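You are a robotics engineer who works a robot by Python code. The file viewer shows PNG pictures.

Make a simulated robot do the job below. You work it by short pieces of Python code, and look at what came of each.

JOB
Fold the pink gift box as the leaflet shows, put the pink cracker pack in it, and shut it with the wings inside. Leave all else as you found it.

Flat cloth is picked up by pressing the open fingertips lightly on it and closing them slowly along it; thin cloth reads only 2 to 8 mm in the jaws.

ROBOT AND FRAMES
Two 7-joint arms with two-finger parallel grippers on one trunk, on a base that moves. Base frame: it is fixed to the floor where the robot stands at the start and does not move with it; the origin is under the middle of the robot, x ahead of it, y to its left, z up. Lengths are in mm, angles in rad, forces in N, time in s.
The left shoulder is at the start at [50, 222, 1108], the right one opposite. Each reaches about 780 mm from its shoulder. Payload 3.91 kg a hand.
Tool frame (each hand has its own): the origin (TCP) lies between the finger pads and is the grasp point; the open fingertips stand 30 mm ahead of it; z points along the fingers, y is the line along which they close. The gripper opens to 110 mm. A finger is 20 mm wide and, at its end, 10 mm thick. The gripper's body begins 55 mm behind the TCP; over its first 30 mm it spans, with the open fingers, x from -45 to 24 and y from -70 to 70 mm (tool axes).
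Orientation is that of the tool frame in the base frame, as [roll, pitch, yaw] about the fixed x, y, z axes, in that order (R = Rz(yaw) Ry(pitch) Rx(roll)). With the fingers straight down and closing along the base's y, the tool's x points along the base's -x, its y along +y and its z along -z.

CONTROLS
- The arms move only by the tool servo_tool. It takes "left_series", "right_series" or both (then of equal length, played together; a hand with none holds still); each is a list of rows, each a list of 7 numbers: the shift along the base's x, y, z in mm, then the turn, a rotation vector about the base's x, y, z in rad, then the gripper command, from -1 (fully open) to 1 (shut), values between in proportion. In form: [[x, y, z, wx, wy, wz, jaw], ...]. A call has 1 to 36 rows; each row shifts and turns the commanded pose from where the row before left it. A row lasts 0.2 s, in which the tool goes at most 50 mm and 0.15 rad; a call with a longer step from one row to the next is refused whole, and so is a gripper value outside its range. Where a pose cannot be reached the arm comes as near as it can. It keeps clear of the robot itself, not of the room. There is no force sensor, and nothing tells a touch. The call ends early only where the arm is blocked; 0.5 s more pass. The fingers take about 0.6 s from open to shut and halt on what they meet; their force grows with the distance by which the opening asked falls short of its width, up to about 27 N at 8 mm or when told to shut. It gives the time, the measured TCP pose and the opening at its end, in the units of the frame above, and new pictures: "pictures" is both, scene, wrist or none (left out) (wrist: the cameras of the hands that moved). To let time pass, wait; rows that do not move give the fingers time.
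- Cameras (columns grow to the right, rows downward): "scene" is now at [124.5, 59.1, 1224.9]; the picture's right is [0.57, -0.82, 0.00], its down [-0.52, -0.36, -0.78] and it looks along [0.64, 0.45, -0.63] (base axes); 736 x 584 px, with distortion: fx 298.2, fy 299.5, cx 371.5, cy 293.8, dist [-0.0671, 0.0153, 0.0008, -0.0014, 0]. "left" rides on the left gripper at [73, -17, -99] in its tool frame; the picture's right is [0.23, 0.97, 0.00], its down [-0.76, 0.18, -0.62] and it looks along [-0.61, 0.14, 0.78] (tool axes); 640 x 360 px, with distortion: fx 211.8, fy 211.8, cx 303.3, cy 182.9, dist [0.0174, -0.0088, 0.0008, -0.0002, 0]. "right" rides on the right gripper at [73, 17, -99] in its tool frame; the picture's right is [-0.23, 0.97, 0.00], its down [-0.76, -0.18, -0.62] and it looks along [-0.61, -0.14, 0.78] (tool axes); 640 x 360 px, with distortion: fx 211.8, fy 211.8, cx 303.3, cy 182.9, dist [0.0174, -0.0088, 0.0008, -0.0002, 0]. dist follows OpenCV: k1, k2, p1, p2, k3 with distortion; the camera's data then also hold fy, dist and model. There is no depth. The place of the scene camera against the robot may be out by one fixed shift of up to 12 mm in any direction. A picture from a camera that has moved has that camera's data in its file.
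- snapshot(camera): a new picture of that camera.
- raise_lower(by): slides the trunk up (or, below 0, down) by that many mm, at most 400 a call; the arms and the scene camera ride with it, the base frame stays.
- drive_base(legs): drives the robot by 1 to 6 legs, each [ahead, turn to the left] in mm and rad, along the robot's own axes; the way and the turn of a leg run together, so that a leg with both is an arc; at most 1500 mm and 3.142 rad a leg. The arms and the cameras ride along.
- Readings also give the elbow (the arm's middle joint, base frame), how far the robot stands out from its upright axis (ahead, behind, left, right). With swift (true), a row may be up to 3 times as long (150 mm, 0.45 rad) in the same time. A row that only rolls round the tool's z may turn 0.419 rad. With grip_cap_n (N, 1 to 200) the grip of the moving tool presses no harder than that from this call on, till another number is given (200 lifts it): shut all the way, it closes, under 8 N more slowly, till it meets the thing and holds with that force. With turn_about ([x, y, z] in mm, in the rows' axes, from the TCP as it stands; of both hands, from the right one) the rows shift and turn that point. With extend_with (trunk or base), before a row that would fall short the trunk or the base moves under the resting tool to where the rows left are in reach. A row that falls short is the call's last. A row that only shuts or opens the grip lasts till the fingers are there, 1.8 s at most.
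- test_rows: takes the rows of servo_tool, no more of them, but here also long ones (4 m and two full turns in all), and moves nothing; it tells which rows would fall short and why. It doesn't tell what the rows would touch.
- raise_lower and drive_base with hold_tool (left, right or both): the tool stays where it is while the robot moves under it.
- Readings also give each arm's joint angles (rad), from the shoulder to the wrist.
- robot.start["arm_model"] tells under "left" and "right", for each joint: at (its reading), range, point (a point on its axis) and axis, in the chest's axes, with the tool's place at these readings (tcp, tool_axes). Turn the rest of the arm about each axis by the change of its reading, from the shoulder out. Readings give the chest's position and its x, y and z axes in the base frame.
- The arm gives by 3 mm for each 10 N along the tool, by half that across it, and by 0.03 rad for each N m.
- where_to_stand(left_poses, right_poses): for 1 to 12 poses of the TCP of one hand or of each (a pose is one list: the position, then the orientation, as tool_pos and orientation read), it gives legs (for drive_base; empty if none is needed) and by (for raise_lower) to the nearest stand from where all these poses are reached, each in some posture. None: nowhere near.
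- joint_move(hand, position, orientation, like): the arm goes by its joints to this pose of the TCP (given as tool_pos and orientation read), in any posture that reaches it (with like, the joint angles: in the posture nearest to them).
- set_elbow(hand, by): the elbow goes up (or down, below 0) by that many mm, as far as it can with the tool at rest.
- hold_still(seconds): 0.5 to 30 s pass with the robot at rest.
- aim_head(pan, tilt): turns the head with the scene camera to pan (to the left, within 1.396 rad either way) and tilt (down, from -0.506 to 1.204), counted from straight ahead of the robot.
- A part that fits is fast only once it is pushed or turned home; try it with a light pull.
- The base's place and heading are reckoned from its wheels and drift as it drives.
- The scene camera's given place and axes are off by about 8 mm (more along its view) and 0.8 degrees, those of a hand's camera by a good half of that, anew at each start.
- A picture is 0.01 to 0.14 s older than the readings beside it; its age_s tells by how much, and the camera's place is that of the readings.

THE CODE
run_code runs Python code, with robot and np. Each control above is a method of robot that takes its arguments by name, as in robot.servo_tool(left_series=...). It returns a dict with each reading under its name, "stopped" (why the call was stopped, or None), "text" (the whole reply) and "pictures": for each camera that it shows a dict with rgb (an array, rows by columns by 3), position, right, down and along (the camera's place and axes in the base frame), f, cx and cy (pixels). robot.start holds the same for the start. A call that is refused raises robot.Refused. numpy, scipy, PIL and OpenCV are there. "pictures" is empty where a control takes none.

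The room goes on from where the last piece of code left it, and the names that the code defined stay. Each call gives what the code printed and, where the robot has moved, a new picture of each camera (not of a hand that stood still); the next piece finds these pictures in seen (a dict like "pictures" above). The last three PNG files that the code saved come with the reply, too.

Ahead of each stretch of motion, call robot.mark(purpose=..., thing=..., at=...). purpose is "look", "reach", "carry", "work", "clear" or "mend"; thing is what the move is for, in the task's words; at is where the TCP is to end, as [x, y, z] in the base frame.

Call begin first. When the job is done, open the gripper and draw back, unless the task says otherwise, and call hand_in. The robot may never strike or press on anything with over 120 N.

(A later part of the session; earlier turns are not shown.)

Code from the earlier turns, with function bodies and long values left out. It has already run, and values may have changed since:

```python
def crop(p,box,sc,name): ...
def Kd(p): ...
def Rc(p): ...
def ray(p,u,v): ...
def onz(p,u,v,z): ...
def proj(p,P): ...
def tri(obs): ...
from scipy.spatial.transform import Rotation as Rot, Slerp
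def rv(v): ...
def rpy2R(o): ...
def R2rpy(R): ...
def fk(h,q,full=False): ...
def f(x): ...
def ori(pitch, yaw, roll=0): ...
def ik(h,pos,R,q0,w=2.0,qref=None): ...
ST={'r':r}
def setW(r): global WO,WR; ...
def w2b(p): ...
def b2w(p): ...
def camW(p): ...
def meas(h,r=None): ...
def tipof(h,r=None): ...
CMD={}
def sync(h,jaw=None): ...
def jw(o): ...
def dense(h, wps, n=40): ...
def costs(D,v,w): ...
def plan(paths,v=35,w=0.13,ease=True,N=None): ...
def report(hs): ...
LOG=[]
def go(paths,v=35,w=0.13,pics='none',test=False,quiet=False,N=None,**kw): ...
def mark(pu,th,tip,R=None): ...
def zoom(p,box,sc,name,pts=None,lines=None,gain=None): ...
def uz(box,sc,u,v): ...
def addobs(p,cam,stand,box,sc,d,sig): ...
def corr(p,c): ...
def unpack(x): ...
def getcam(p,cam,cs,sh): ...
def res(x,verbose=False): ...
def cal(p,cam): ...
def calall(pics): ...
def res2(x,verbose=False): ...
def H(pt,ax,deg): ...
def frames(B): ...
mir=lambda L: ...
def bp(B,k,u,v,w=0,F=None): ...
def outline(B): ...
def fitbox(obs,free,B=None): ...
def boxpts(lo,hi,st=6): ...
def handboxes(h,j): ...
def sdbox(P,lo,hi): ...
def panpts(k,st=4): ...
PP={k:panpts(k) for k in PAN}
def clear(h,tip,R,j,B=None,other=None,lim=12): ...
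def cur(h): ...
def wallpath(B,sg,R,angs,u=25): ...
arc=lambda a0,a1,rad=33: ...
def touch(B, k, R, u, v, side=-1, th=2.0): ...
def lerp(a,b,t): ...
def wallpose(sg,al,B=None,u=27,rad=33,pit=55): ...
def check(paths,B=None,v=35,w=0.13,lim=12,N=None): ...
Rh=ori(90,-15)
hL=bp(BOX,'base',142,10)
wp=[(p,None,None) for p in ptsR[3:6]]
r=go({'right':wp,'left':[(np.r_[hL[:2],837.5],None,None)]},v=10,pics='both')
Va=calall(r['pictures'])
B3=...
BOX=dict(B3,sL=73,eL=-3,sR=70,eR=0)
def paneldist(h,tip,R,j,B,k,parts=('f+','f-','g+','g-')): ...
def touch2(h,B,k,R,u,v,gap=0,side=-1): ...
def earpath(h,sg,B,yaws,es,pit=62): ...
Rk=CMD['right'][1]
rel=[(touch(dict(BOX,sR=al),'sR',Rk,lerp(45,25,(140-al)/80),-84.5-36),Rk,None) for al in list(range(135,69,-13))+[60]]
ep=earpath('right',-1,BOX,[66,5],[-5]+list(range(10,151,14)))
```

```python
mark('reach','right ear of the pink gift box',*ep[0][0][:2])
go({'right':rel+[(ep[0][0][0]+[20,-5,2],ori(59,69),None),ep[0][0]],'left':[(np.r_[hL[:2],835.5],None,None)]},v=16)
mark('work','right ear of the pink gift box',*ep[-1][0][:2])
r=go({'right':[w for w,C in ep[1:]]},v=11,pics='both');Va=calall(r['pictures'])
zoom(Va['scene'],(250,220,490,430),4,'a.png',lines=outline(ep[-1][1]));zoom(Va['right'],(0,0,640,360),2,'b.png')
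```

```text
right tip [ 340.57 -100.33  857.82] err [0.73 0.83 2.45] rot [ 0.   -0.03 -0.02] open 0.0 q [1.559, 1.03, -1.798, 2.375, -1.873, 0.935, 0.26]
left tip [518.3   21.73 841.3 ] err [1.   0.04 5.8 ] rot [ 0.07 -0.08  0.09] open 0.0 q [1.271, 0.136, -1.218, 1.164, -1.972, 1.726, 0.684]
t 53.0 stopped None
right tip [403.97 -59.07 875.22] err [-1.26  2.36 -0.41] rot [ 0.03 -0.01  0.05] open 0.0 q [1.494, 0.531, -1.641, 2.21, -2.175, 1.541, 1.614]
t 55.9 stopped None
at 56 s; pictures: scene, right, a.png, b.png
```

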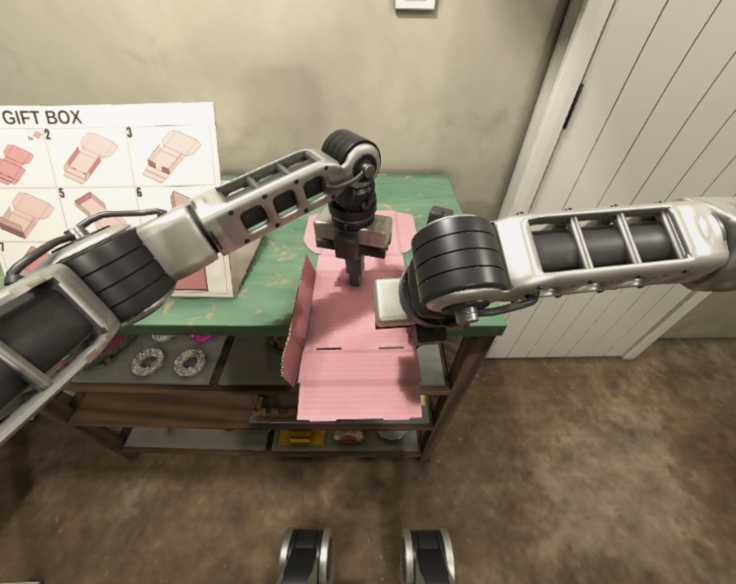

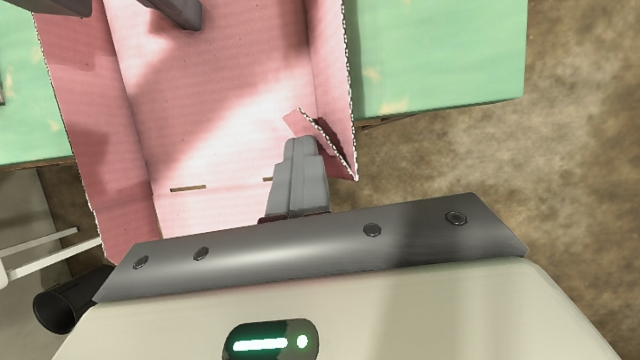

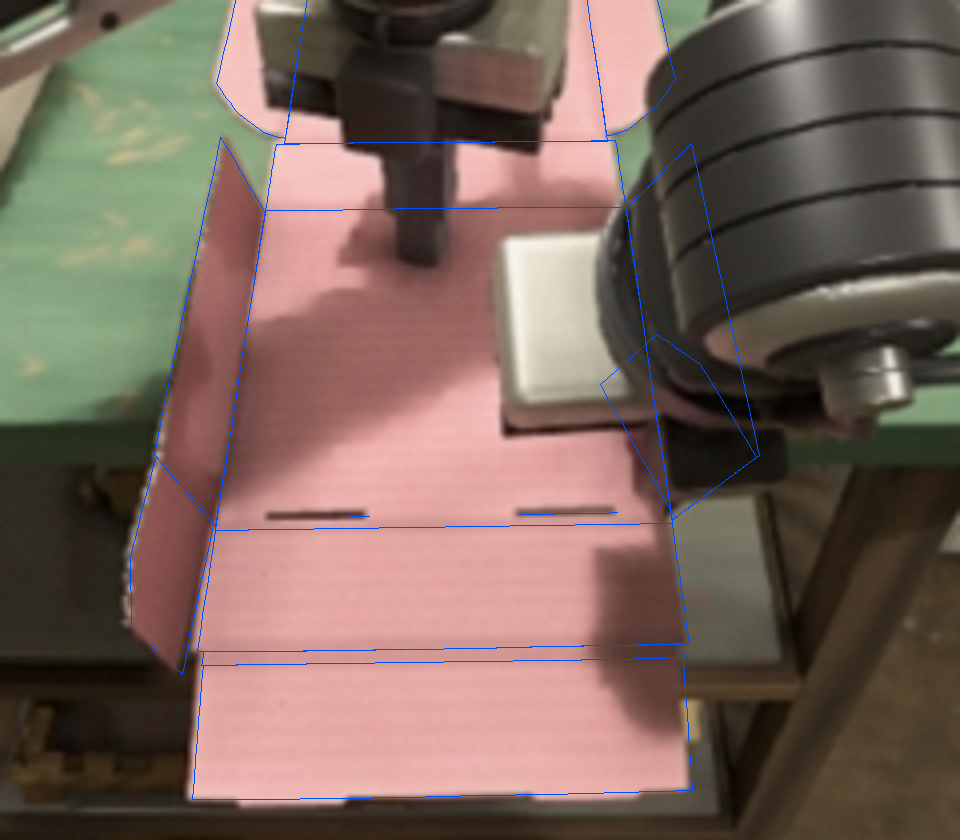

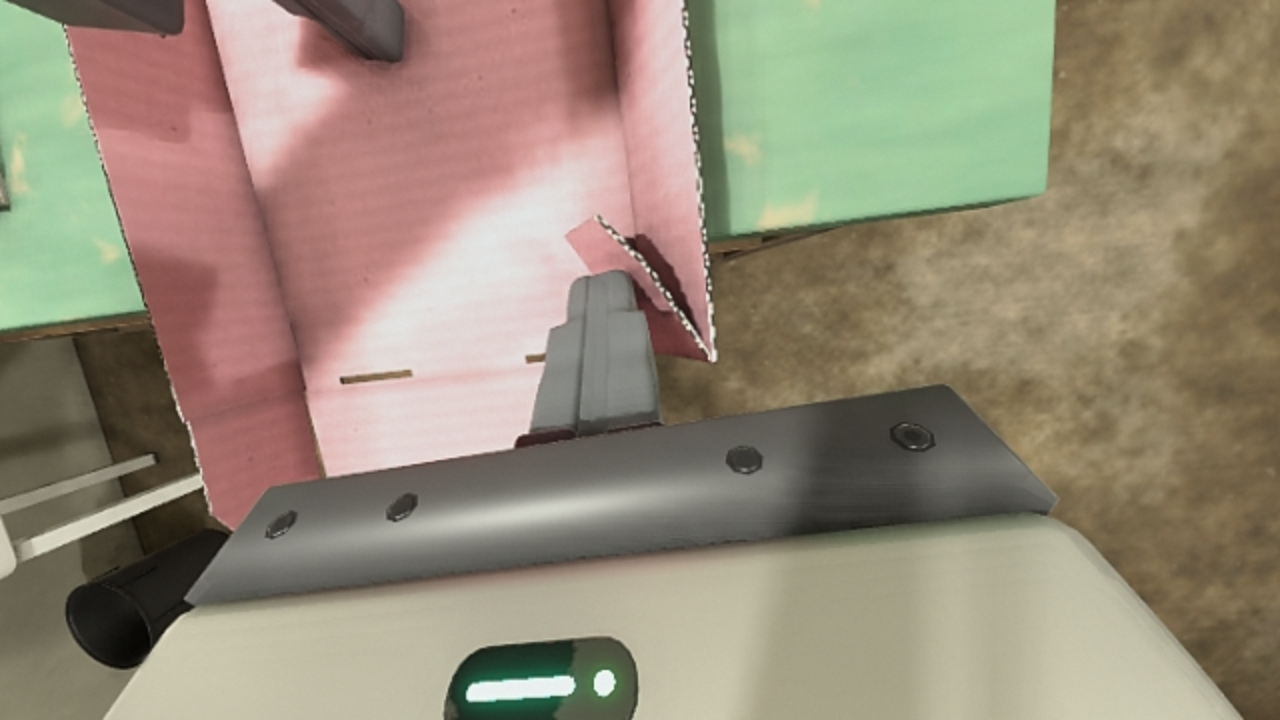

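```python
B4=fitbox([(Va['right'],(0,0),2,dict(eRi=(565,236),eRo=(597,215),sRF=(714,360),slLL=(341,381),slLR=(411,373),slRL=(526,359)))],['x','y','sR','eR'],dict(BOX,sR=60,eR=140))
BOX['eR']=70
epL=earpath('right',1,BOX,[5,5],[-5]+list(range(10,151,14)),pit=66)
for (p,R,j),C in epL: print(C['eL'],round(C['sL']),p,clear('right',p,R,1,C,cur('left'),8))
def arms(r=None):
    r=r or ST['r'];return {h:fk(h,r[h+'_joint angles'],True)[2]+[0,0,r['chest position'][2]] for h in('left','right')}
print(arms())
```

```text
{'x': 375.8, 'y': 12.2, 'sR': 61.9, 'eR': 148.6} res [ 1.2  0.8  0.6  2.3 -0.6  0.2 -0.3 -1.6 -0.2 -1.7 -0.6 -1.4]
0 73 [334.23 129.54 853.17] {'g+:eL': 4.9}
10 74 [330.8  116.22 857.54] {'f+:eL': 6.6, 'g+:eL': -0.0}
24 75 [329.26 102.8  861.47] {'f+:eL': 5.2, 'g+:eL': -0.3}
38 76 [333.88  87.17 865.45] {'f+:eL': -0.3, 'f-:eL': 7.6, 'g+:eL': 1.2}
52 76 [338.46  77.86 867.72] {'f+:eL': -0.0, 'f-:eL': 5.8, 'g+:eL': 3.2}
66 76 [346.65  69.78 870.02] {'f+:eL': -0.3, 'f-:eL': 2.6, 'g+:eL': 4.9}
80 74 [354.81  65.05 872.11] {'f+:eL': -0.1, 'f-:eL': 2.2}
94 72 [366.07  63.07 874.2 ] {'f+:eL': 0.5, 'f-:eL': -0.0}
108 70 [375.3   63.91 875.97] {'f+:eL': 1.3, 'f-:eL': -0.1}
122 66 [385.32  67.61 876.92] {'cam:hand': 34.8, 'f+:eL': 2.3, 'f-:eL': -0.3}
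136 63 [392.81  71.99 877.36] {'cam:hand': 28.7, 'f+:eL': 5.7, 'f-:eL': -0.0}
150 60 [401.3   79.8  875.35] {'cam:hand': 22.5, 'f+:eL': 6.8, 'f-:eL': -0.3}
{'left': array([[  50.  ,  157.8 , 1108.4 ],
       [  50.  ,  222.2 , 1108.4 ],
       [ 134.5 ,  234.29, 1082.13],
       [ 335.97,  243.96, 1026.56],
       [ 405.2 ,  180.16, 1032.77],
       [ 519.2 ,   23.7 , 1062.34],
       [ 519.05,   23.78, 1007.34]]), 'right': array([[  50.  , -157.8 , 1108.4 ],
       [  50.  , -222.2 , 1108.4 ],
       [ 126.69, -267.44, 1102.45],
       [ 315.77, -355.77, 1086.5 ],
       [ 325.16, -262.15, 1079.76],
       [ 303.07,  -67.75, 1070.4 ],
       [ 328.64,  -65.57, 1021.76]])}
at 56 s; pictures: none, as the robot has not moved
```

```python
def segd(X,a,b):
    t=np.clip((X-a)@(b-a)/((b-a)@(b-a)),0,1);return np.linalg.norm(X-(a+t[:,None]*(b-a)),axis=1).min()
def armclear(h,tip,R,j):
    o='left' if h=='right' else 'right';A=arms()[o];X=np.vstack([boxpts(*b,st=12) for b in handboxes(h,j).values()])@R.T+np.array(tip)-30*R[:,2]
    return round(min(segd(X,A[1],A[3])-52,segd(X,A[3],A[5])-42))
def earpath2(h,sg,B,yaws,pits,es):
    s_,e_=('sL','eL') if sg>0 else ('sR','eR');out=[]
    for e in es:
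        C=dict(B);C[e_]=max(e,B[e_]);C[s_]=B[s_]+0.1*max(e,0)*np.cos(np.radians(e))
        R=ori(np.interp(e,[30,140],pits),np.interp(e,[0,150],yaws));out.append(((touch2(h,C,e_,R,-38,sg*(84.5+21),gap=max(0,-e)),R,None),C))
    return out
epL=earpath2('right',1,BOX,[18,42],[68,50],[-7]+list(range(10,151,14)))
for (p,R,j),C in epL: print(C['eL'],round(C['sL']),p,clear('right',p,R,1,C,cur('left'),8),armclear('right',p,R,1))
Rk=CMD['right'][1]
back=[(w[0]+frames(C)['eR'][:3,2]*-3,Rk,None) for w,C in ep[-2:3:-1]]
tr_=[(np.array([332,-35,885.]),ori(64,10),None),(np.array([318,40,905.]),ori(66,14),None),(np.array([318,125,900.]),ori(68,18),None),(epL[0][0][0]+[-4,12,18],ori(68,18),None),epL[0][0]]
print([b[0] for b in back])
check({'right':back+tr_},BOX,v=22,lim=8);go({'right':back+tr_+[w for w,C in epL[1:]]},v=22,test=True)
```

```text
-3 73 [336.09 138.16 850.55] {'g+:eL': 7.0} -13
10 74 [330.6  117.16 857.27] {'f+:eL': 7.2, 'g+:eL': -0.1} 1
24 75 [328.4  104.55 861.  ] {'f+:eL': 6.3, 'g+:eL': -0.1} 9
38 76 [329.76  92.06 864.22] {'f+:eL': 5.8, 'g+:eL': -0.1} 17
52 76 [338.86  77.59 867.8 ] {'f+:eL': -0.2, 'f-:eL': 7.7, 'g+:eL': 0.5} 23
66 76 [344.8   70.54 869.84] {'f+:eL': -0.0, 'f-:eL': 7.2, 'g+:eL': 3.2} 27
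80 74 [353.33  65.28 872.05] {'f+:eL': -0.3, 'f-:eL': 5.7, 'g+:eL': 6.0} 29
94 72 [364.57  62.93 874.22] {'f+:eL': -0.4, 'f-:eL': 3.8} 27
108 70 [375.3   63.88 875.95] {'f+:eL': -0.2, 'f-:eL': 2.8} 24
122 67 [387.    68.57 876.46] {'f+:eL': -0.1, 'f-:eL': 0.9} 18
136 63 [396.88  75.87 875.37] {'f+:eL': 0.4, 'f-:eL': -0.4} 13
150 60 [403.71  83.52 873.14] {'f+:eL': 1.2, 'f-:eL': -0.1} 6
[array([394.07, -51.95, 879.4 ]), array([385.15, -47.85, 879.11]), array([373.65, -45.01, 878.07]), array([363.71, -45.49, 875.9 ]), array([354.12, -48.77, 873.38]), array([347.37, -54.14, 870.93]), array([341.45, -61.75, 868.4 ])]
1 right [397. -55. 878.] {'g+:eR': 7.3}
2 right [379. -46. 879.] {'f+:eR': -3.1, 'f-:eR': -1.2, 'g+:eR': -1.9, 'g-:eR': -1.9}
3 right [359. -47. 875.] {'f+:eR': -3.8, 'f-:eR': -5.0, 'g+:eR': 4.1, 'g-:eR': 4.1}
17 right [336. 138. 851.] {'g+:eL': 7.0}
23 every row is in reach
at 56 s; pictures: scene
```

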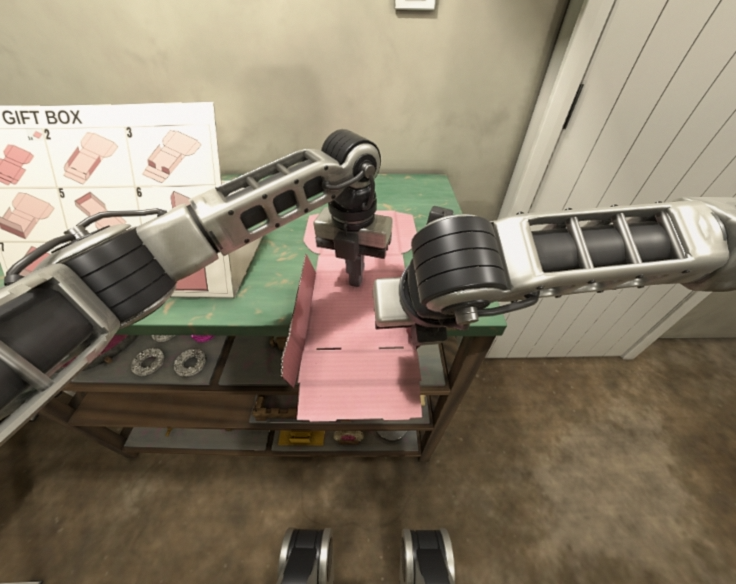

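```python
mark('work','pink gift box (hold its base)',hL,Rh)
r=robot.set_elbow(hand='left',by=120);ST['r']=r;report(['left']);print(arms()['left'])
print([armclear('right',w[0],w[1],1) for w,C in epL])
go({'right':back+tr_+[w for w,C in epL[1:]]},v=22,test=True)
```

```text
left tip [518.6   21.16 841.5 ] err [ 1.37 -0.48  6.  ] rot [-0.02  0.06  0.21] open 0.0 q [1.714, 0.12, -1.988, 1.162, -1.269, 1.271, 0.707]
t 57.3 stopped None
[[  50.    157.8  1107.2 ]
 [  50.    222.2  1107.2 ]
 [ 137.76  232.87 1119.89]
 [ 345.73  239.72 1141.63]
 [ 412.52  176.72 1119.9 ]
 [ 518.93   22.98 1061.67]
 [ 518.75   23.07 1006.67]]
[22, 40, 43, 47, 51, 55, 55, 50, 44, 37, 32, 26]
23 every row is in reach
at 57 s; pictures: scene
```

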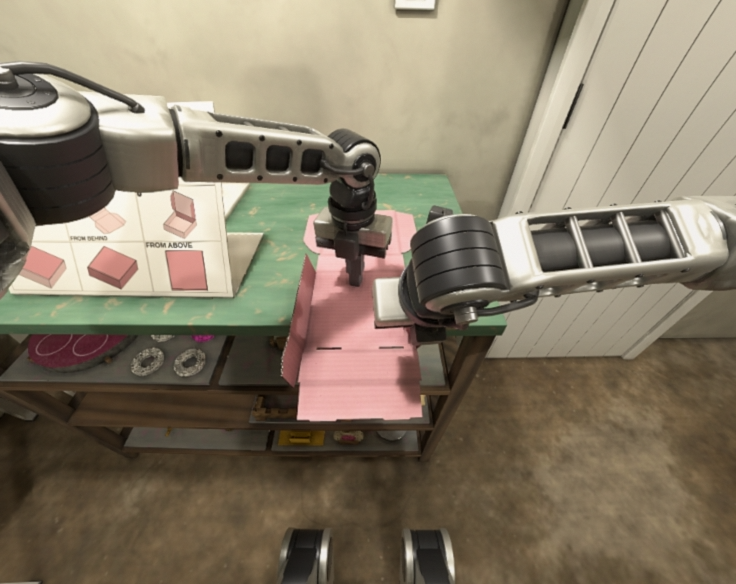

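```python
back2=back[:5]+[(np.array([340,-47,876.]),Rk,None)]
mark('reach','left ear of the pink gift box',*epL[0][0][:2])
r=go({'right':back2+tr_[1:],'left':[(np.r_[hL[:2],833.8],None,None)]},v=20,pics='both');Vb=calall(r['pictures'])
zoom(Vb['right'],(0,0,640,360),2,'b.png')
```

```text
right tip [337.15 138.17 850.24] err [ 0.9   0.04 -0.37] rot [ 0.01 -0.3  -0.17] open 0.0 q [1.447, -0.136, -1.662, 1.78, -2.094, 1.545, 1.627]
left tip [518.6   20.95 841.5 ] err [ 1.31 -0.67  7.7 ] rot [-0.05 -0.05  0.21] open 0.0 q [1.712, 0.12, -1.99, 1.162, -1.271, 1.267, 0.707]
t 61.8 stopped None
at 62 s; pictures: scene, right, b.png
```

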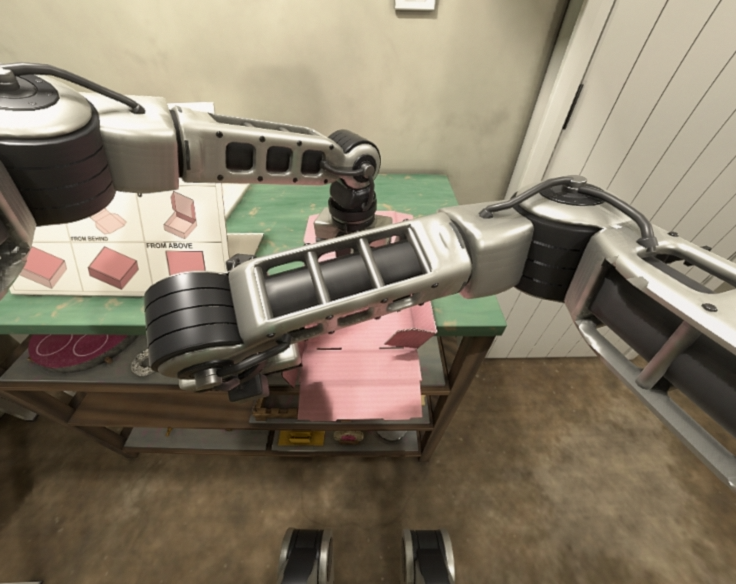

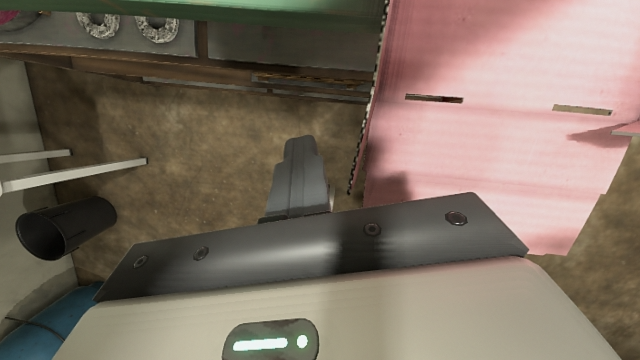

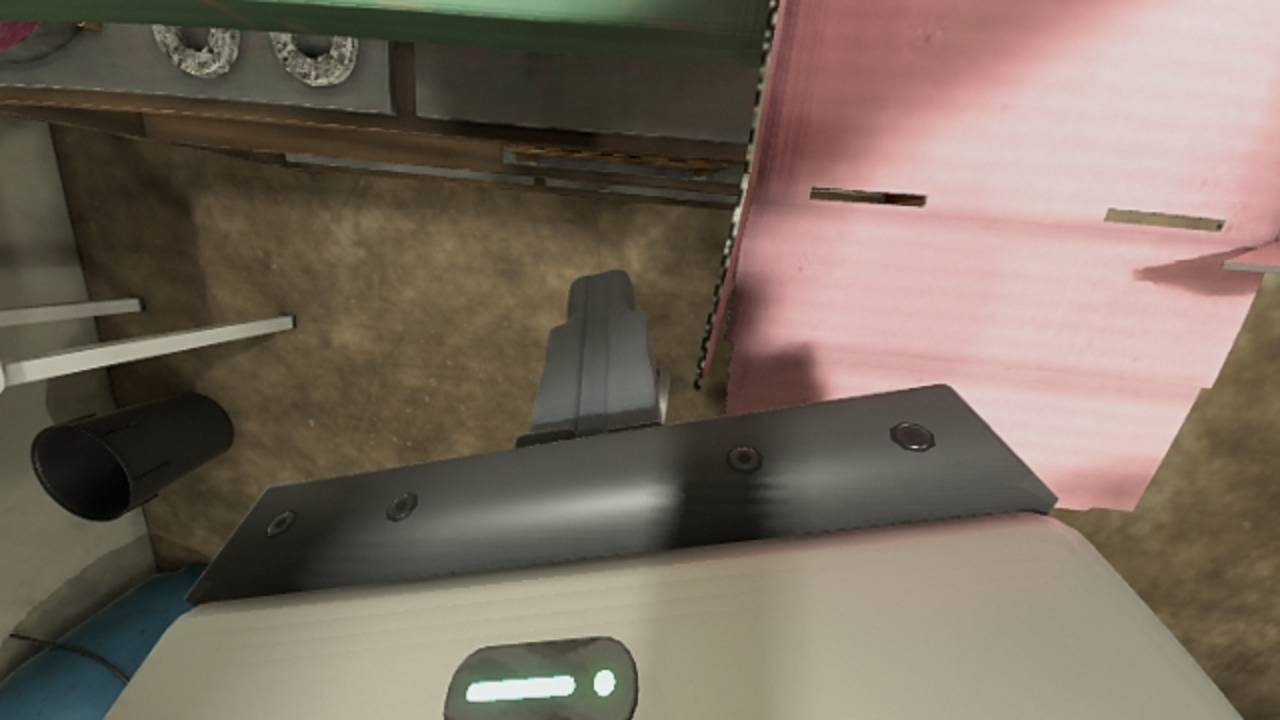

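```python
mark('work','left ear of the pink gift box',*epL[-1][0][:2])
r=go({'right':[w for w,C in epL[1:]]},v=11,pics='both');Va=calall(r['pictures'])
zoom(Va['scene'],(250,220,490,430),4,'a.png',lines=outline(epL[-1][1]));zoom(Va['right'],(0,0,640,360),2,'b.png')
```

```text
right tip [405.64  82.5  875.21] err [ 1.81 -1.06  1.98] rot [ 0.07 -0.31  0.03] open 0.0 q [1.489, 0.305, -1.735, 2.061, -2.391, 1.138, 1.23]
t 65.1 stopped None
at 65 s; pictures: scene, right, a.png, b.png
```

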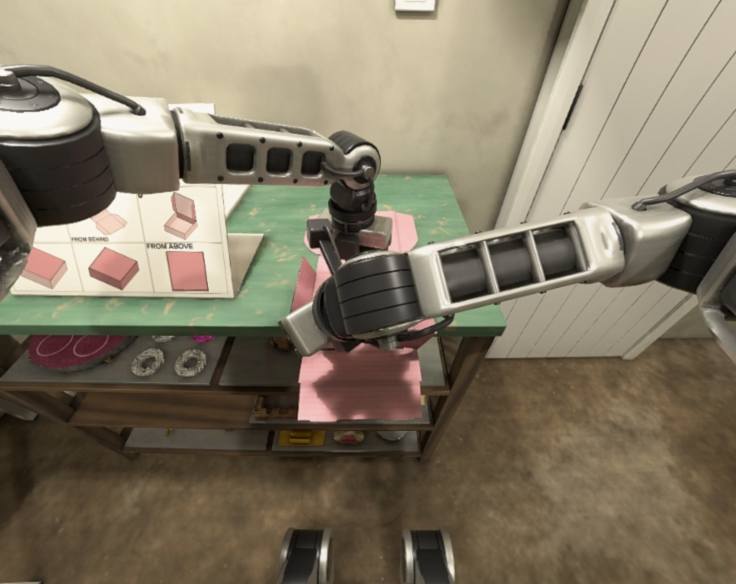

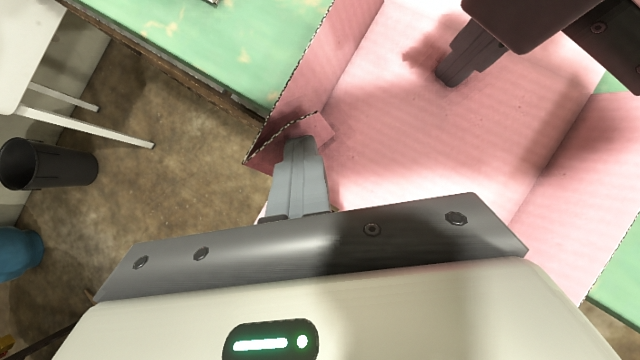

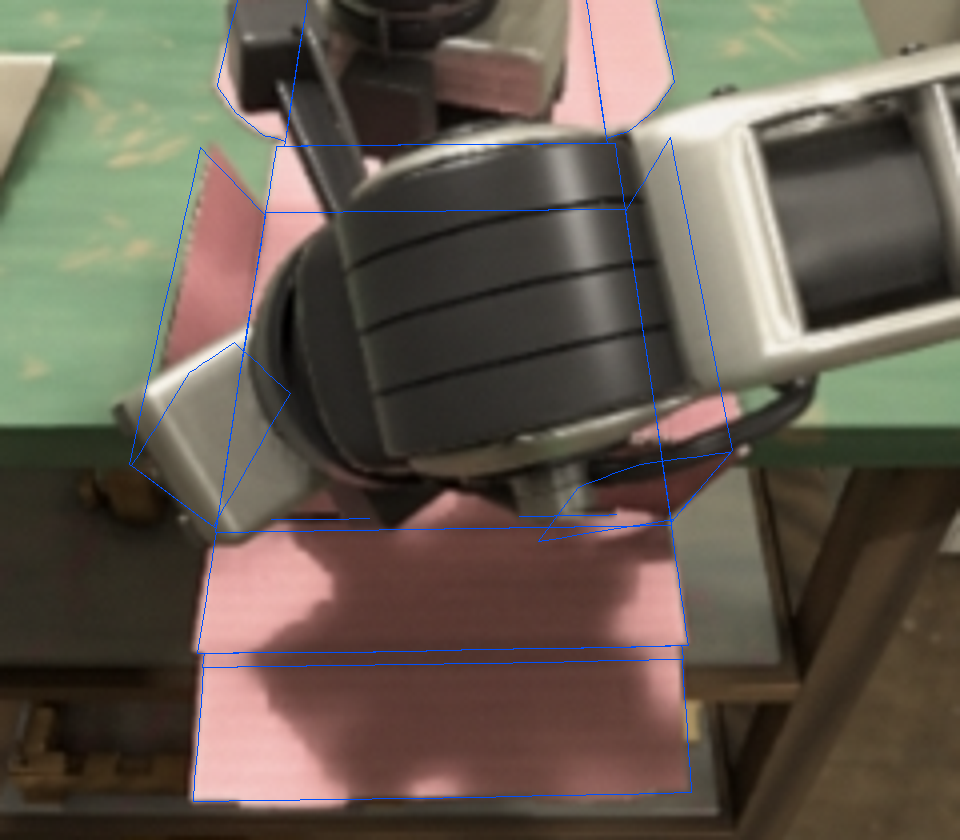

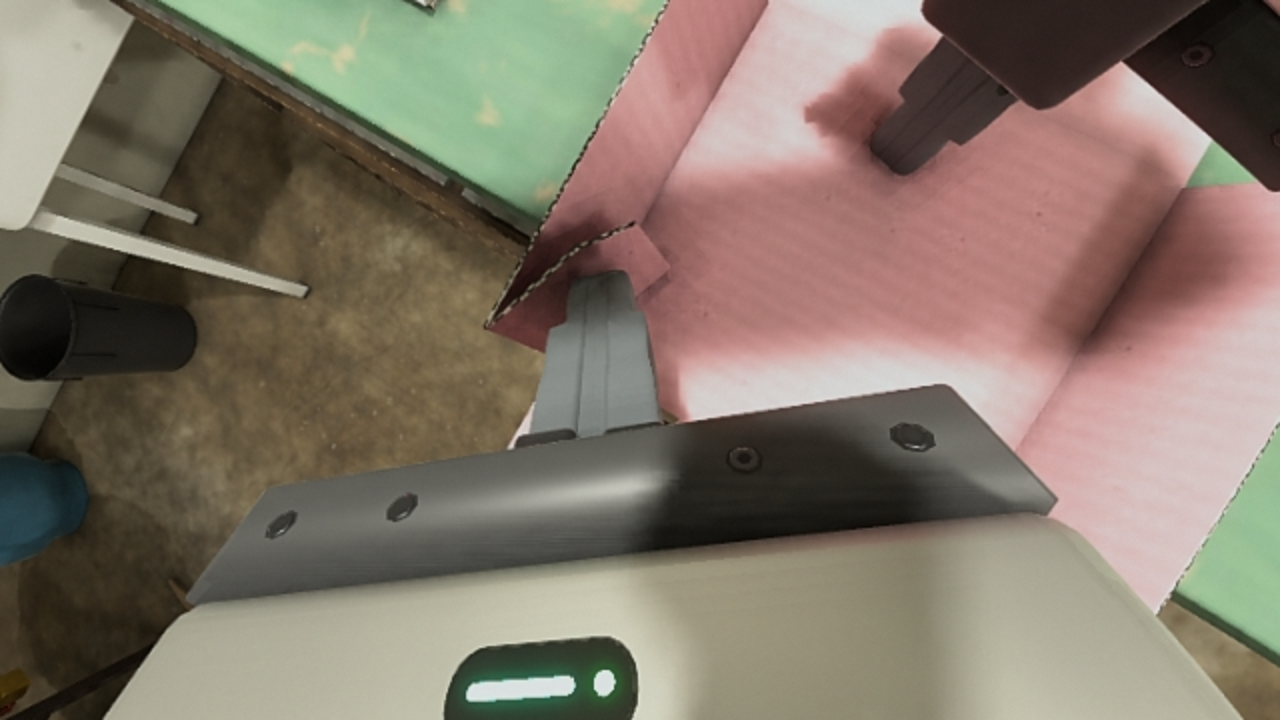

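```python
B4=fitbox([(Va['right'],(0,0),2,dict(eLi=(669,268),eLo=(635,223),sLF=(486,326),bBR=(1184,188))),(Va['scene'],(250,220),4,dict(fL=(192,803),fR=(690,792)))],['x','y','th','sL','eL'],dict(BOX,sL=60,eL=140))
BOX['eL']=72
def leanR(lam,B=None):
    l=np.radians(lam);z=np.array([np.sin(l),0,-np.cos(l)]);x=np.array([0,1.,0])
    return rv([0,0,np.radians((B or BOX)['th'])])@np.array([x,np.cross(z,x),z]).T
def mixR(A,B_,t): return rv(Rot.from_matrix(B_@A.T).as_rotvec()*np.clip(t,0,1))@A
def touchF(C,R,j,rho,v,gap=0):
    F=frames(C)['f'];n=-F[:3,2];c=(F@[-rho,v,-1,1])[:3]
    for d in np.arange(90,-20,-0.5):
        if min(paneldist('right',c+n*d,R,j,C,k,('f+','f-','g+','g-','body')) for k in('f','t1','t2'))<=gap: break
    return c+n*d
RA=leanR(25);Rm=ori(50,64)
sched=[(0,ori(32,76),1,58,-62,5),(0,ori(32,76),1,58,-62,0),(18,ori(34,75),1,57,-62,0),(35,ori(38,72),1,56,-62,0),(50,ori(44,68),1,56,-57,0),(62,Rm,1,57,-47,0),(72,mixR(Rm,RA,.35),jw(10),59,-30,0),(82,mixR(Rm,RA,.7),jw(24),62,-12,0),(89,RA,jw(36),64,3,0)]
lift=[]
for f_,R,j,rho,v,gap in sched:
    C=dict(BOX,f=f_,t1=f_*0.12,t2=f_*0.08,eL=max(72,f_),eR=max(70,f_));p=touchF(C,R,j,rho,v,gap);lift.append((p,R,j))
    print(f_,p,clear('right',p,R,j,C,cur('left'),6),armclear('right',p,R,j),'wrist',np.linalg.norm(p-220*R[:,2]-[50,-222,1108]).round())
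def pinchpose(fc,lam,g,v=3,B=None):
    B=B or BOX;R=leanR(lam,B);far=R[:,1]*np.sign(R[0,1])
    return (bp(B,'base',fc[0],v,fc[1])-far*g/2,R,jw(g))
roll=[pinchpose(*a) for a in [((10,65),25,36),((26,55),25,36),((27,39),14,32.5),((21,24),3,25),((9,15),0,13)]]
for (p,R,j),ps in zip(roll,(45,80,115,146,172)):
    C=dict(BOX,f=90,t1=ps/2,t2=ps/2,eL=90,eR=90,sL=85,sR=85);print(ps,p,clear('right',p,R,j,C,cur('left'),4),armclear('right',p,R,j))
```

```text
{'x': 375.6, 'y': 10.5, 'th': 1.3, 'sL': 69.1, 'eL': 155.6} res [-0.9 -0.  -0.5  1.2  0.1  0.   2.2 -0.3 -0.3 -0.9 -0.3 -0.3]
0 [318.67 -53.66 807.3 ] {'g-:t2': 4.6} 197 wrist 290.0
0 [318.67 -53.66 813.3 ] {'g+:f': 1.5, 'f+:t1': 5.8, 'g+:t1': 2.0, 'f+:t2': 5.8, 'f-:t2': 5.8, 'g+:t2': 1.4, 'g-:t2': -0.3} 194 wrist 286.0
18 [313.76 -53.77 832.98] {'g+:f': 3.1, 'f+:t1': 5.2, 'g+:t1': -0.2, 'f+:t2': 4.5, 'g+:t2': 0.0, 'g-:t2': 3.3} 187 wrist 265.0
35 [315.13 -53.74 851.73] {'g+:t1': 4.8, 'f+:t2': 5.0, 'g+:t2': -0.3} 174 wrist 244.0
50 [321.81 -48.58 869.01] {'g+:t2': -0.4} 151 wrist 231.0
62 [332.67 -38.31 883.06] {'f+:t1': 3.8, 'f+:t2': 3.6, 'g+:t2': -0.0} 123 wrist 235.0
72 [341.74 -21.09 892.52] {'f+:f': 5.2, 'f+:t1': 2.2, 'f+:t2': -0.3, 'g+:t2': -0.5, 'f+:eR': 2.8} 91 wrist 253.0
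82 [347.14  -2.95 900.06] {'f+:t2': -0.3} 75 wrist 282.0
89 [352.98  12.19 904.94] {'f+:t2': -0.0} 69 wrist 313.0
45 [368.76  12.58 899.69] {'f+:t2': -2.4} 59
80 [384.76  12.96 889.69] {'f-:f': 3.7, 'f+:t2': -3.0} 52
115 [386.3   13.   877.37] {'body:hand': 23.2, 'f-:f': 1.8, 'f+:t2': -1.3} 35
146 [383.59  12.94 865.65] {'body:hand': 8.0, 'body2:hand': 17.4, 'f-:f': 1.1, 'g-:f': 2.3, 'f-:t1': 3.8, 'g-:t1': 3.1, 'f+:t2': -1.2} 16
172 [377.57  12.79 857.3 ] {'body:hand': 7.8, 'body2:hand': 17.3, 'wrist:hand': 39.0, 'f-:f': 1.0, 'g-:f': 1.0, 'g-:t1': 1.9, 'f+:t2': -1.6, 'g+:t2': 1.7} 12
at 65 s; pictures: none, as the robot has not moved
```

```python
Rk=CMD['right'][1]
backL=[(w[0]+frames(C)['eL'][:3,2]*-3,Rk,None) for w,C in epL[-2:5:-1]]
via=[(np.array([338,58,873.]),ori(52,48),None),(np.array([322,5,878.]),ori(50,62),None),(np.array([316,-78,870.]),ori(40,76),None),(np.array([318,-102,846.]),ori(33,77),None),(np.array([319,-76,815.]),ori(32,76),None),(lift[0][0]+[0,-3,1],lift[0][1],None)]
check({'right':backL+via},BOX,v=24,lim=9);go({'right':backL+via+lift[1:]},v=24,test=True)
```

```text
1 right [396.  75. 876.] {'g-:eL': 1.4}
2 right [376.  64. 877.] {'f+:eL': 2.3, 'f-:eL': -3.6, 'g+:eL': 1.9, 'g-:eL': -4.5}
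3 right [353.  65. 873.] {'f+:eL': -3.3, 'f-:eL': 2.8, 'g+:eL': 2.5}
4 right [338.  58. 873.] {'f+:eL': 6.6}
13 right [319. -85. 826.] {'f+:f': 8.1, 'f+:t1': 8.7, 'f-:t1': 8.8, 'f+:t2': 8.8, 'f-:t2': 7.5}
14 right [319. -68. 812.] {'g-:t2': 8.2}
15 right [319. -57. 808.] {'g+:f': 7.3, 'g+:t1': 7.8, 'g+:t2': 7.2, 'g-:t2': 5.4}
26 every row is in reach
at 65 s; pictures: scene
```

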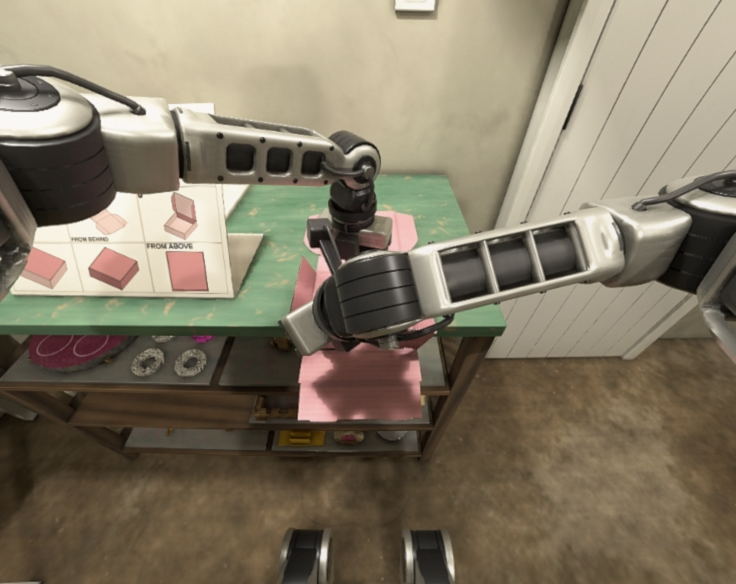

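```python
mark('reach','front wall of the pink gift box',*lift[0][:2])
r=go({'right':backL+via},v=24,pics='both');V=calall(r['pictures'])
zoom(V['scene'],(250,220,490,430),4,'a.png',lines=outline(BOX));zoom(V['right'],(0,0,640,360),2,'b.png')
```

```text
right tip [317.33 -54.67 809.42] err [-1.36  1.98  1.1 ] rot [ 0.01 -0.12  0.02] open 0.0 q [1.208, 1.112, -1.939, 2.248, -1.986, 0.154, -0.201]
t 69.4 stopped None
at 69 s; pictures: scene, right, a.png, b.png
```

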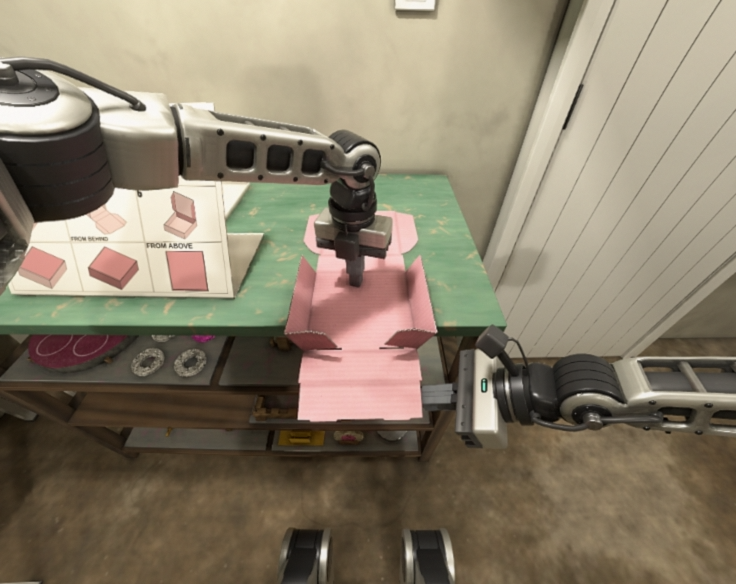

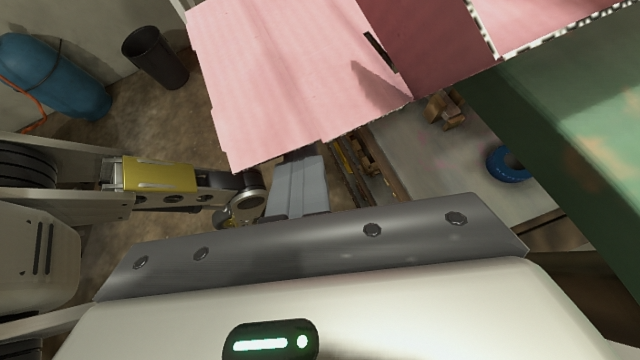

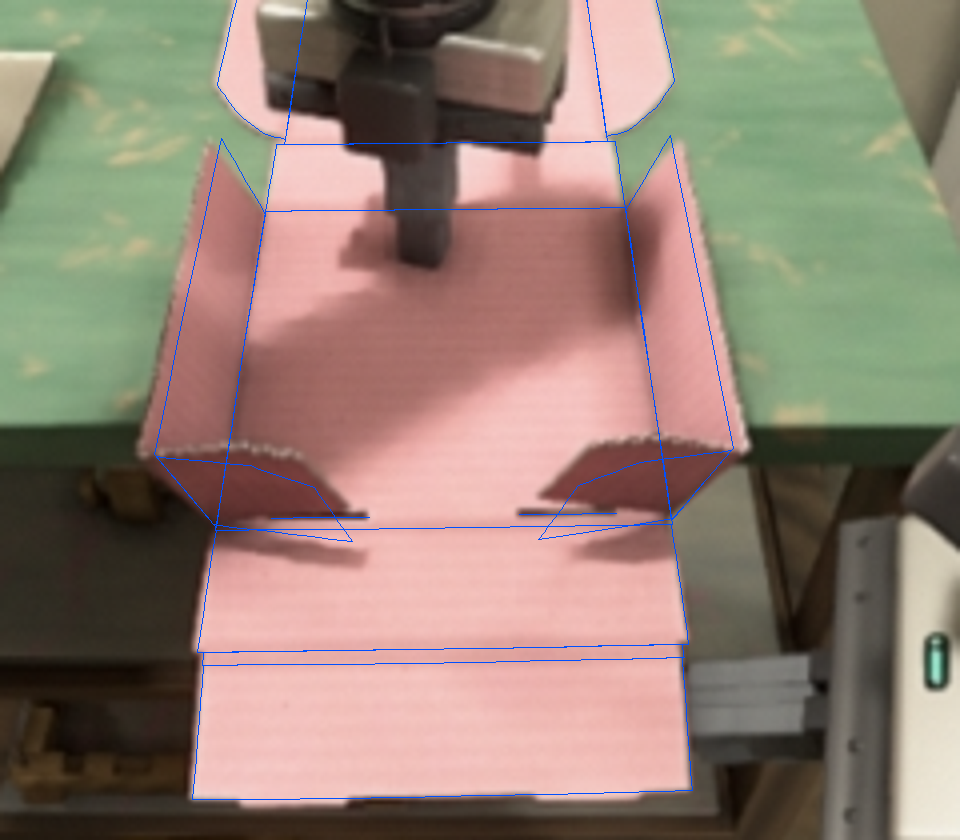

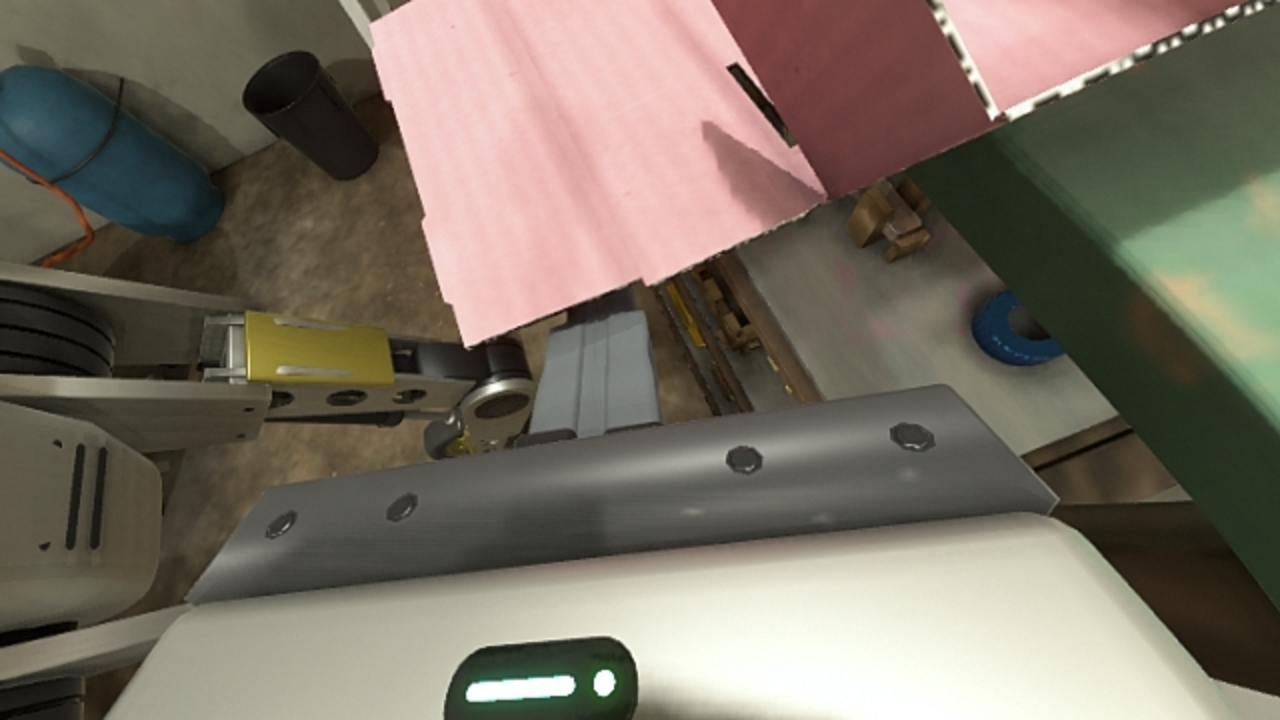

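```python
BOX=fitbox([(V['scene'],(250,220),4,dict(eLi=(352,509),eLo=(298,455),sLF=(141,455),sLB=(211,142),eRi=(538,497),eRo=(591,446),sRF=(747,448),sRB=(680,140),fL=(192,801),fR=(690,791),slLR=(367,516),slRL=(518,512),bBL=(264,212),bBR=(626,208)))],['x','y','th','sL','eL','sR','eR'],BOX)
```

```text
{'x': 375.8, 'y': 10.2, 'th': 1.4, 'sL': 66.4, 'eL': 80.4, 'sR': 62.4, 'eR': 81.2} res [-0.6 -0.1  0.6  0.1 -0.1  0.6 -0.4 -0.3  0.2  0.3 -0.2 -0.3 -0.3  0.9  0.4 -0.2 -0.  -0.8  0.1 -0.6  0.3 -0.1  0.1  0.4  0.2  0.2 -0.4  0.3]
at 69 s; pictures: none, as the robot has not moved
```

```python
RA=leanR(25)
sched=[(0,ori(32,76),1,58,-62,0),(18,ori(34,75),1,57,-62,0),(35,ori(38,72),1,56,-62,0),(50,ori(44,68),1,56,-57,0),(61,Rm,1,57,-46,0),(69,mixR(Rm,RA,.35),jw(10),60,-29,0),(76,mixR(Rm,RA,.7),jw(24),63,-12,0),(80,RA,jw(36),66,3,0)]
lift=[]
for f_,R,j,rho,v,gap in sched:
    C=dict(BOX,f=f_,t1=f_*0.12,t2=f_*0.08);p=touchF(C,R,j,rho,v,gap);lift.append((p,R,j))
roll=[pinchpose(*a) for a in [((2,65),25,36),((20,57),25,36),((23,45),18,34.5),((22,28),6,26),((9,15),0,13)]]
print(lift[-1][0],roll[0][0])
mark('work','front wall of the pink gift box',*roll[0][:2])
r=go({'right':lift+roll[:1]},v=12,w=0.1,pics='both');V=calall(r['pictures']);V['left']=cal(robot.snapshot(camera='left')['pictures']['left'],'left')
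zoom(V['scene'],(250,220,490,430),4,'a.png');zoom(V['right'],(0,0,640,360),2,'b.png');zoom(V['left'],(0,0,640,360),1.5,'c.png')
```

```text
[342.26  12.37 902.58] [361.4   12.84 899.69]
right tip [353.86  12.94 899.14] err [-7.16  0.   -0.38] rot [0.09 0.79 0.27] open 33.2 q [1.669, 0.209, -1.67, 2.135, -1.93, 1.588, 0.34]
t 73.7 stopped None
at 74 s; pictures: scene, right, left, a.png, b.png, c.png
```

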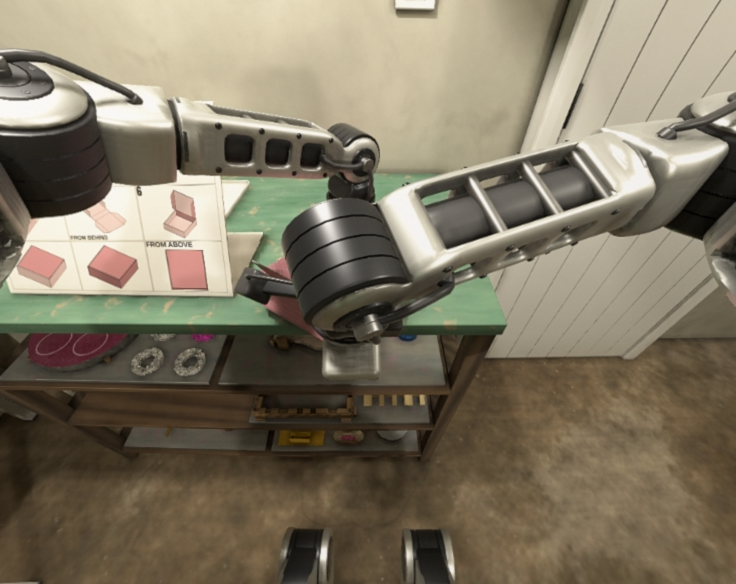

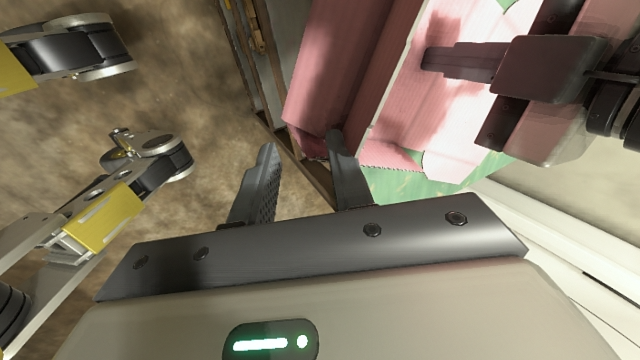

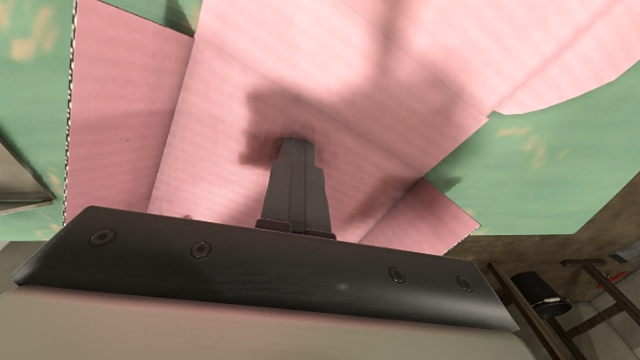

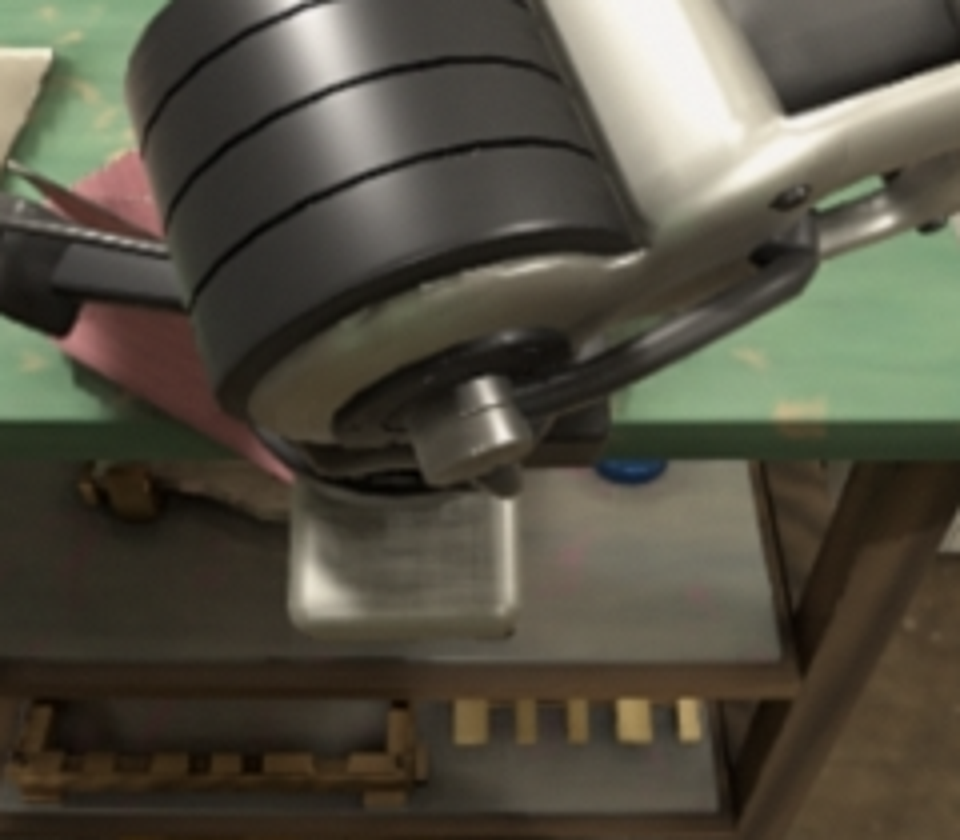

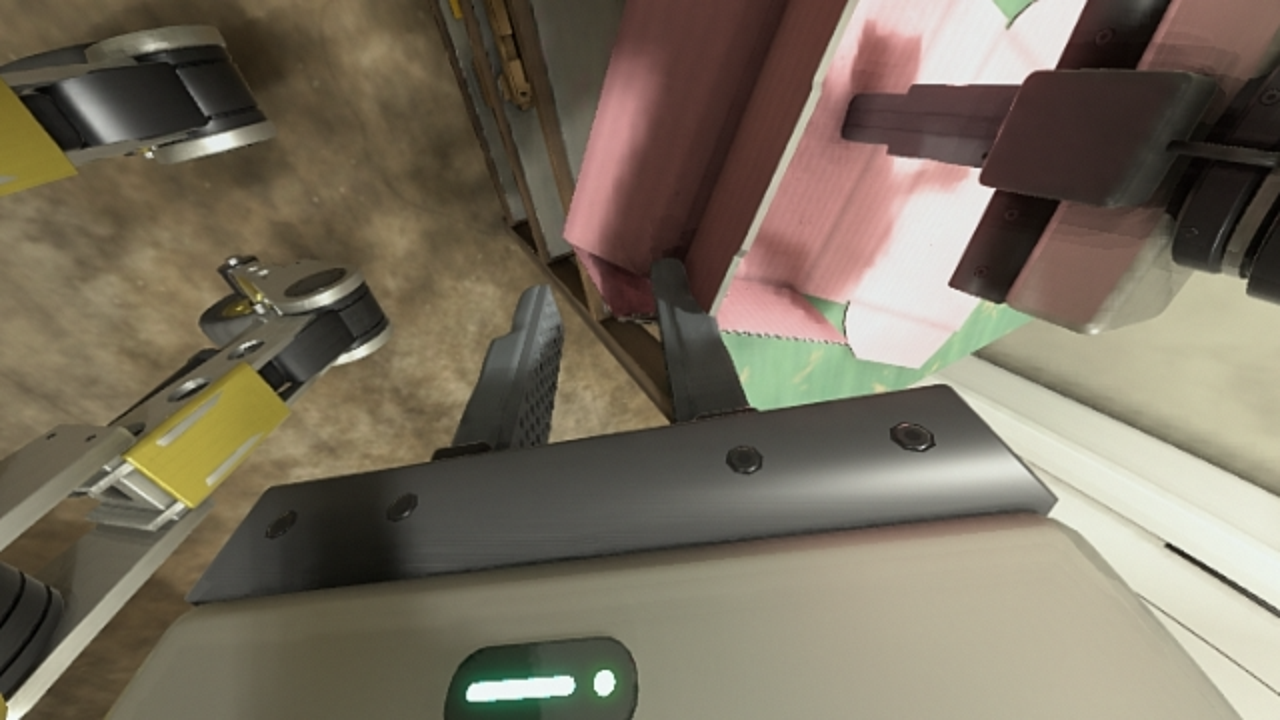

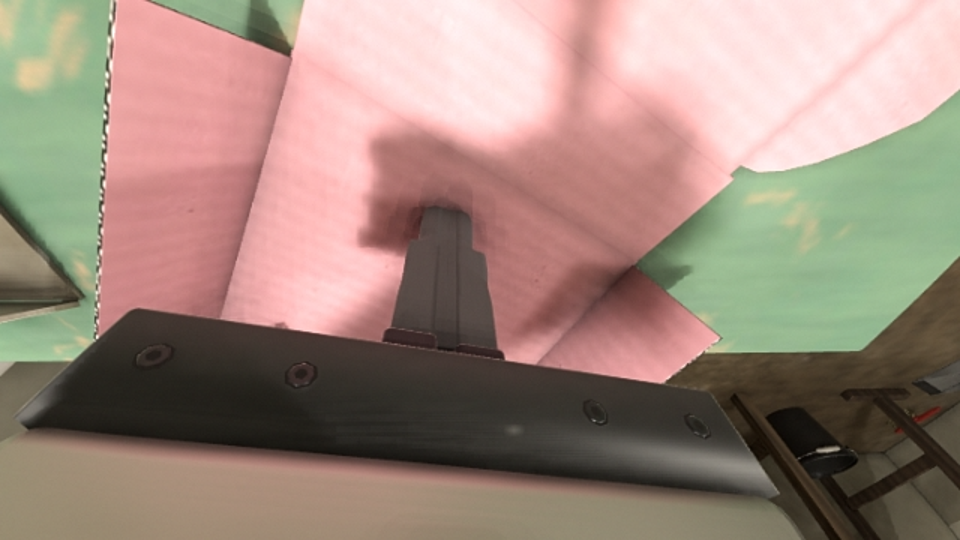

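```python
print(ST['r']['text']);print(LOG[-2]['text'])
q=robot.snapshot(camera='right');print(q['text']);Vr=cal(q['pictures']['right'],'right');print(Vr['position'],V['right']['position'])
B5=fitbox([(V['left'],(0,0),1.5,dict(bBL=(292,57),bBR=(634,266),sRB=(720,339),lFR=(741,166),wR2=(921,121)))],['x','y','th','sR'],dict(BOX,th=-30,o=np.array([400,80,842.3])))
```

```text
t: 73.7
left_tool_pos: [518.2, 447.8, 877.1]
left_orientation: [-3.126, -0.008, 0.018]
left_opening: 0.0
left_joint angles: [1.737, 0.113, -2.014, 1.15, -1.25, 1.271, 0.695]
left_elbow: [289.2, 601.5, 1146.7]
right_tool_pos: [347.5, 385.6, 926.5]
right_orientation: [2.719, -0.002, 1.876]
right_opening: 33.2
right_joint angles: [1.669, 0.209, -1.67, 2.135, -1.93, 1.588, 0.34]
right_elbow: [425.5, 115.1, 1132.3]
right joints allow a turn about the tool's z of: [2.793, -3.491]
trunk travel left (down, up): [-350.0, 132.0]
robot x, y, heading: [22.1, 280.2, 0.278]
stands out: [622.0, 293.0, 311.0, 325.0]
chest position: [20.6, 278.6, 1105.7]
chest axes: [[0.9622, 0.2723, 0.0024], [-0.2723, 0.9622, -0.0002], [-0.0023, -0.0005, 1.0]]
head pan, tilt: [0.0, 0.799]
t: 69.4
left_tool_pos: [515.5, 441.8, 871.5]
left_orientation: [3.141, -0.001, 0.016]
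left_opening: 0.0
left_joint angles: [1.724, 0.113, -2.014, 1.162, -1.246, 1.251, 0.702]
left_elbow: [288.6, 602.2, 1146.9]
right_tool_pos: [343.3, 288.9, 825.3]
right_orientation: [3.138, -1.013, 1.606]
right_opening: 0.0
right_joint angles: [1.208, 1.112, -1.939, 2.248, -1.986, 0.154, -0.201]
right_elbow: [333.7, -130.7, 1048.2]
right joints allow a turn about the tool's z of: [3.491, -3.665]
trunk travel left (down, up): [-350.0, 132.0]
robot x, y, heading: [22.2, 280.2, 0.278]
stands out: [619.0, 293.0, 311.0, 546.0]
chest position: [22.9, 279.2, 1108.3]
chest axes: [[0.9622, 0.2723, 0.0012], [-0.2723, 0.9622, 0.0], [-0.0012, -0.0003, 1.0]]
head pan, tilt: [0.0, 0.799]
taken
[ 313.95   82.65 1028.82] [ 313.57   82.76 1029.02]
{'x': 397.9, 'y': 96.2, 'th': -32.1, 'sR': 45.6} res [ 2.5 -0.2  1.  -1.5 -0.9  0.  -1.7  1.5 -0.1 -2.5]
at 74 s; pictures: none, as the robot has not moved
```

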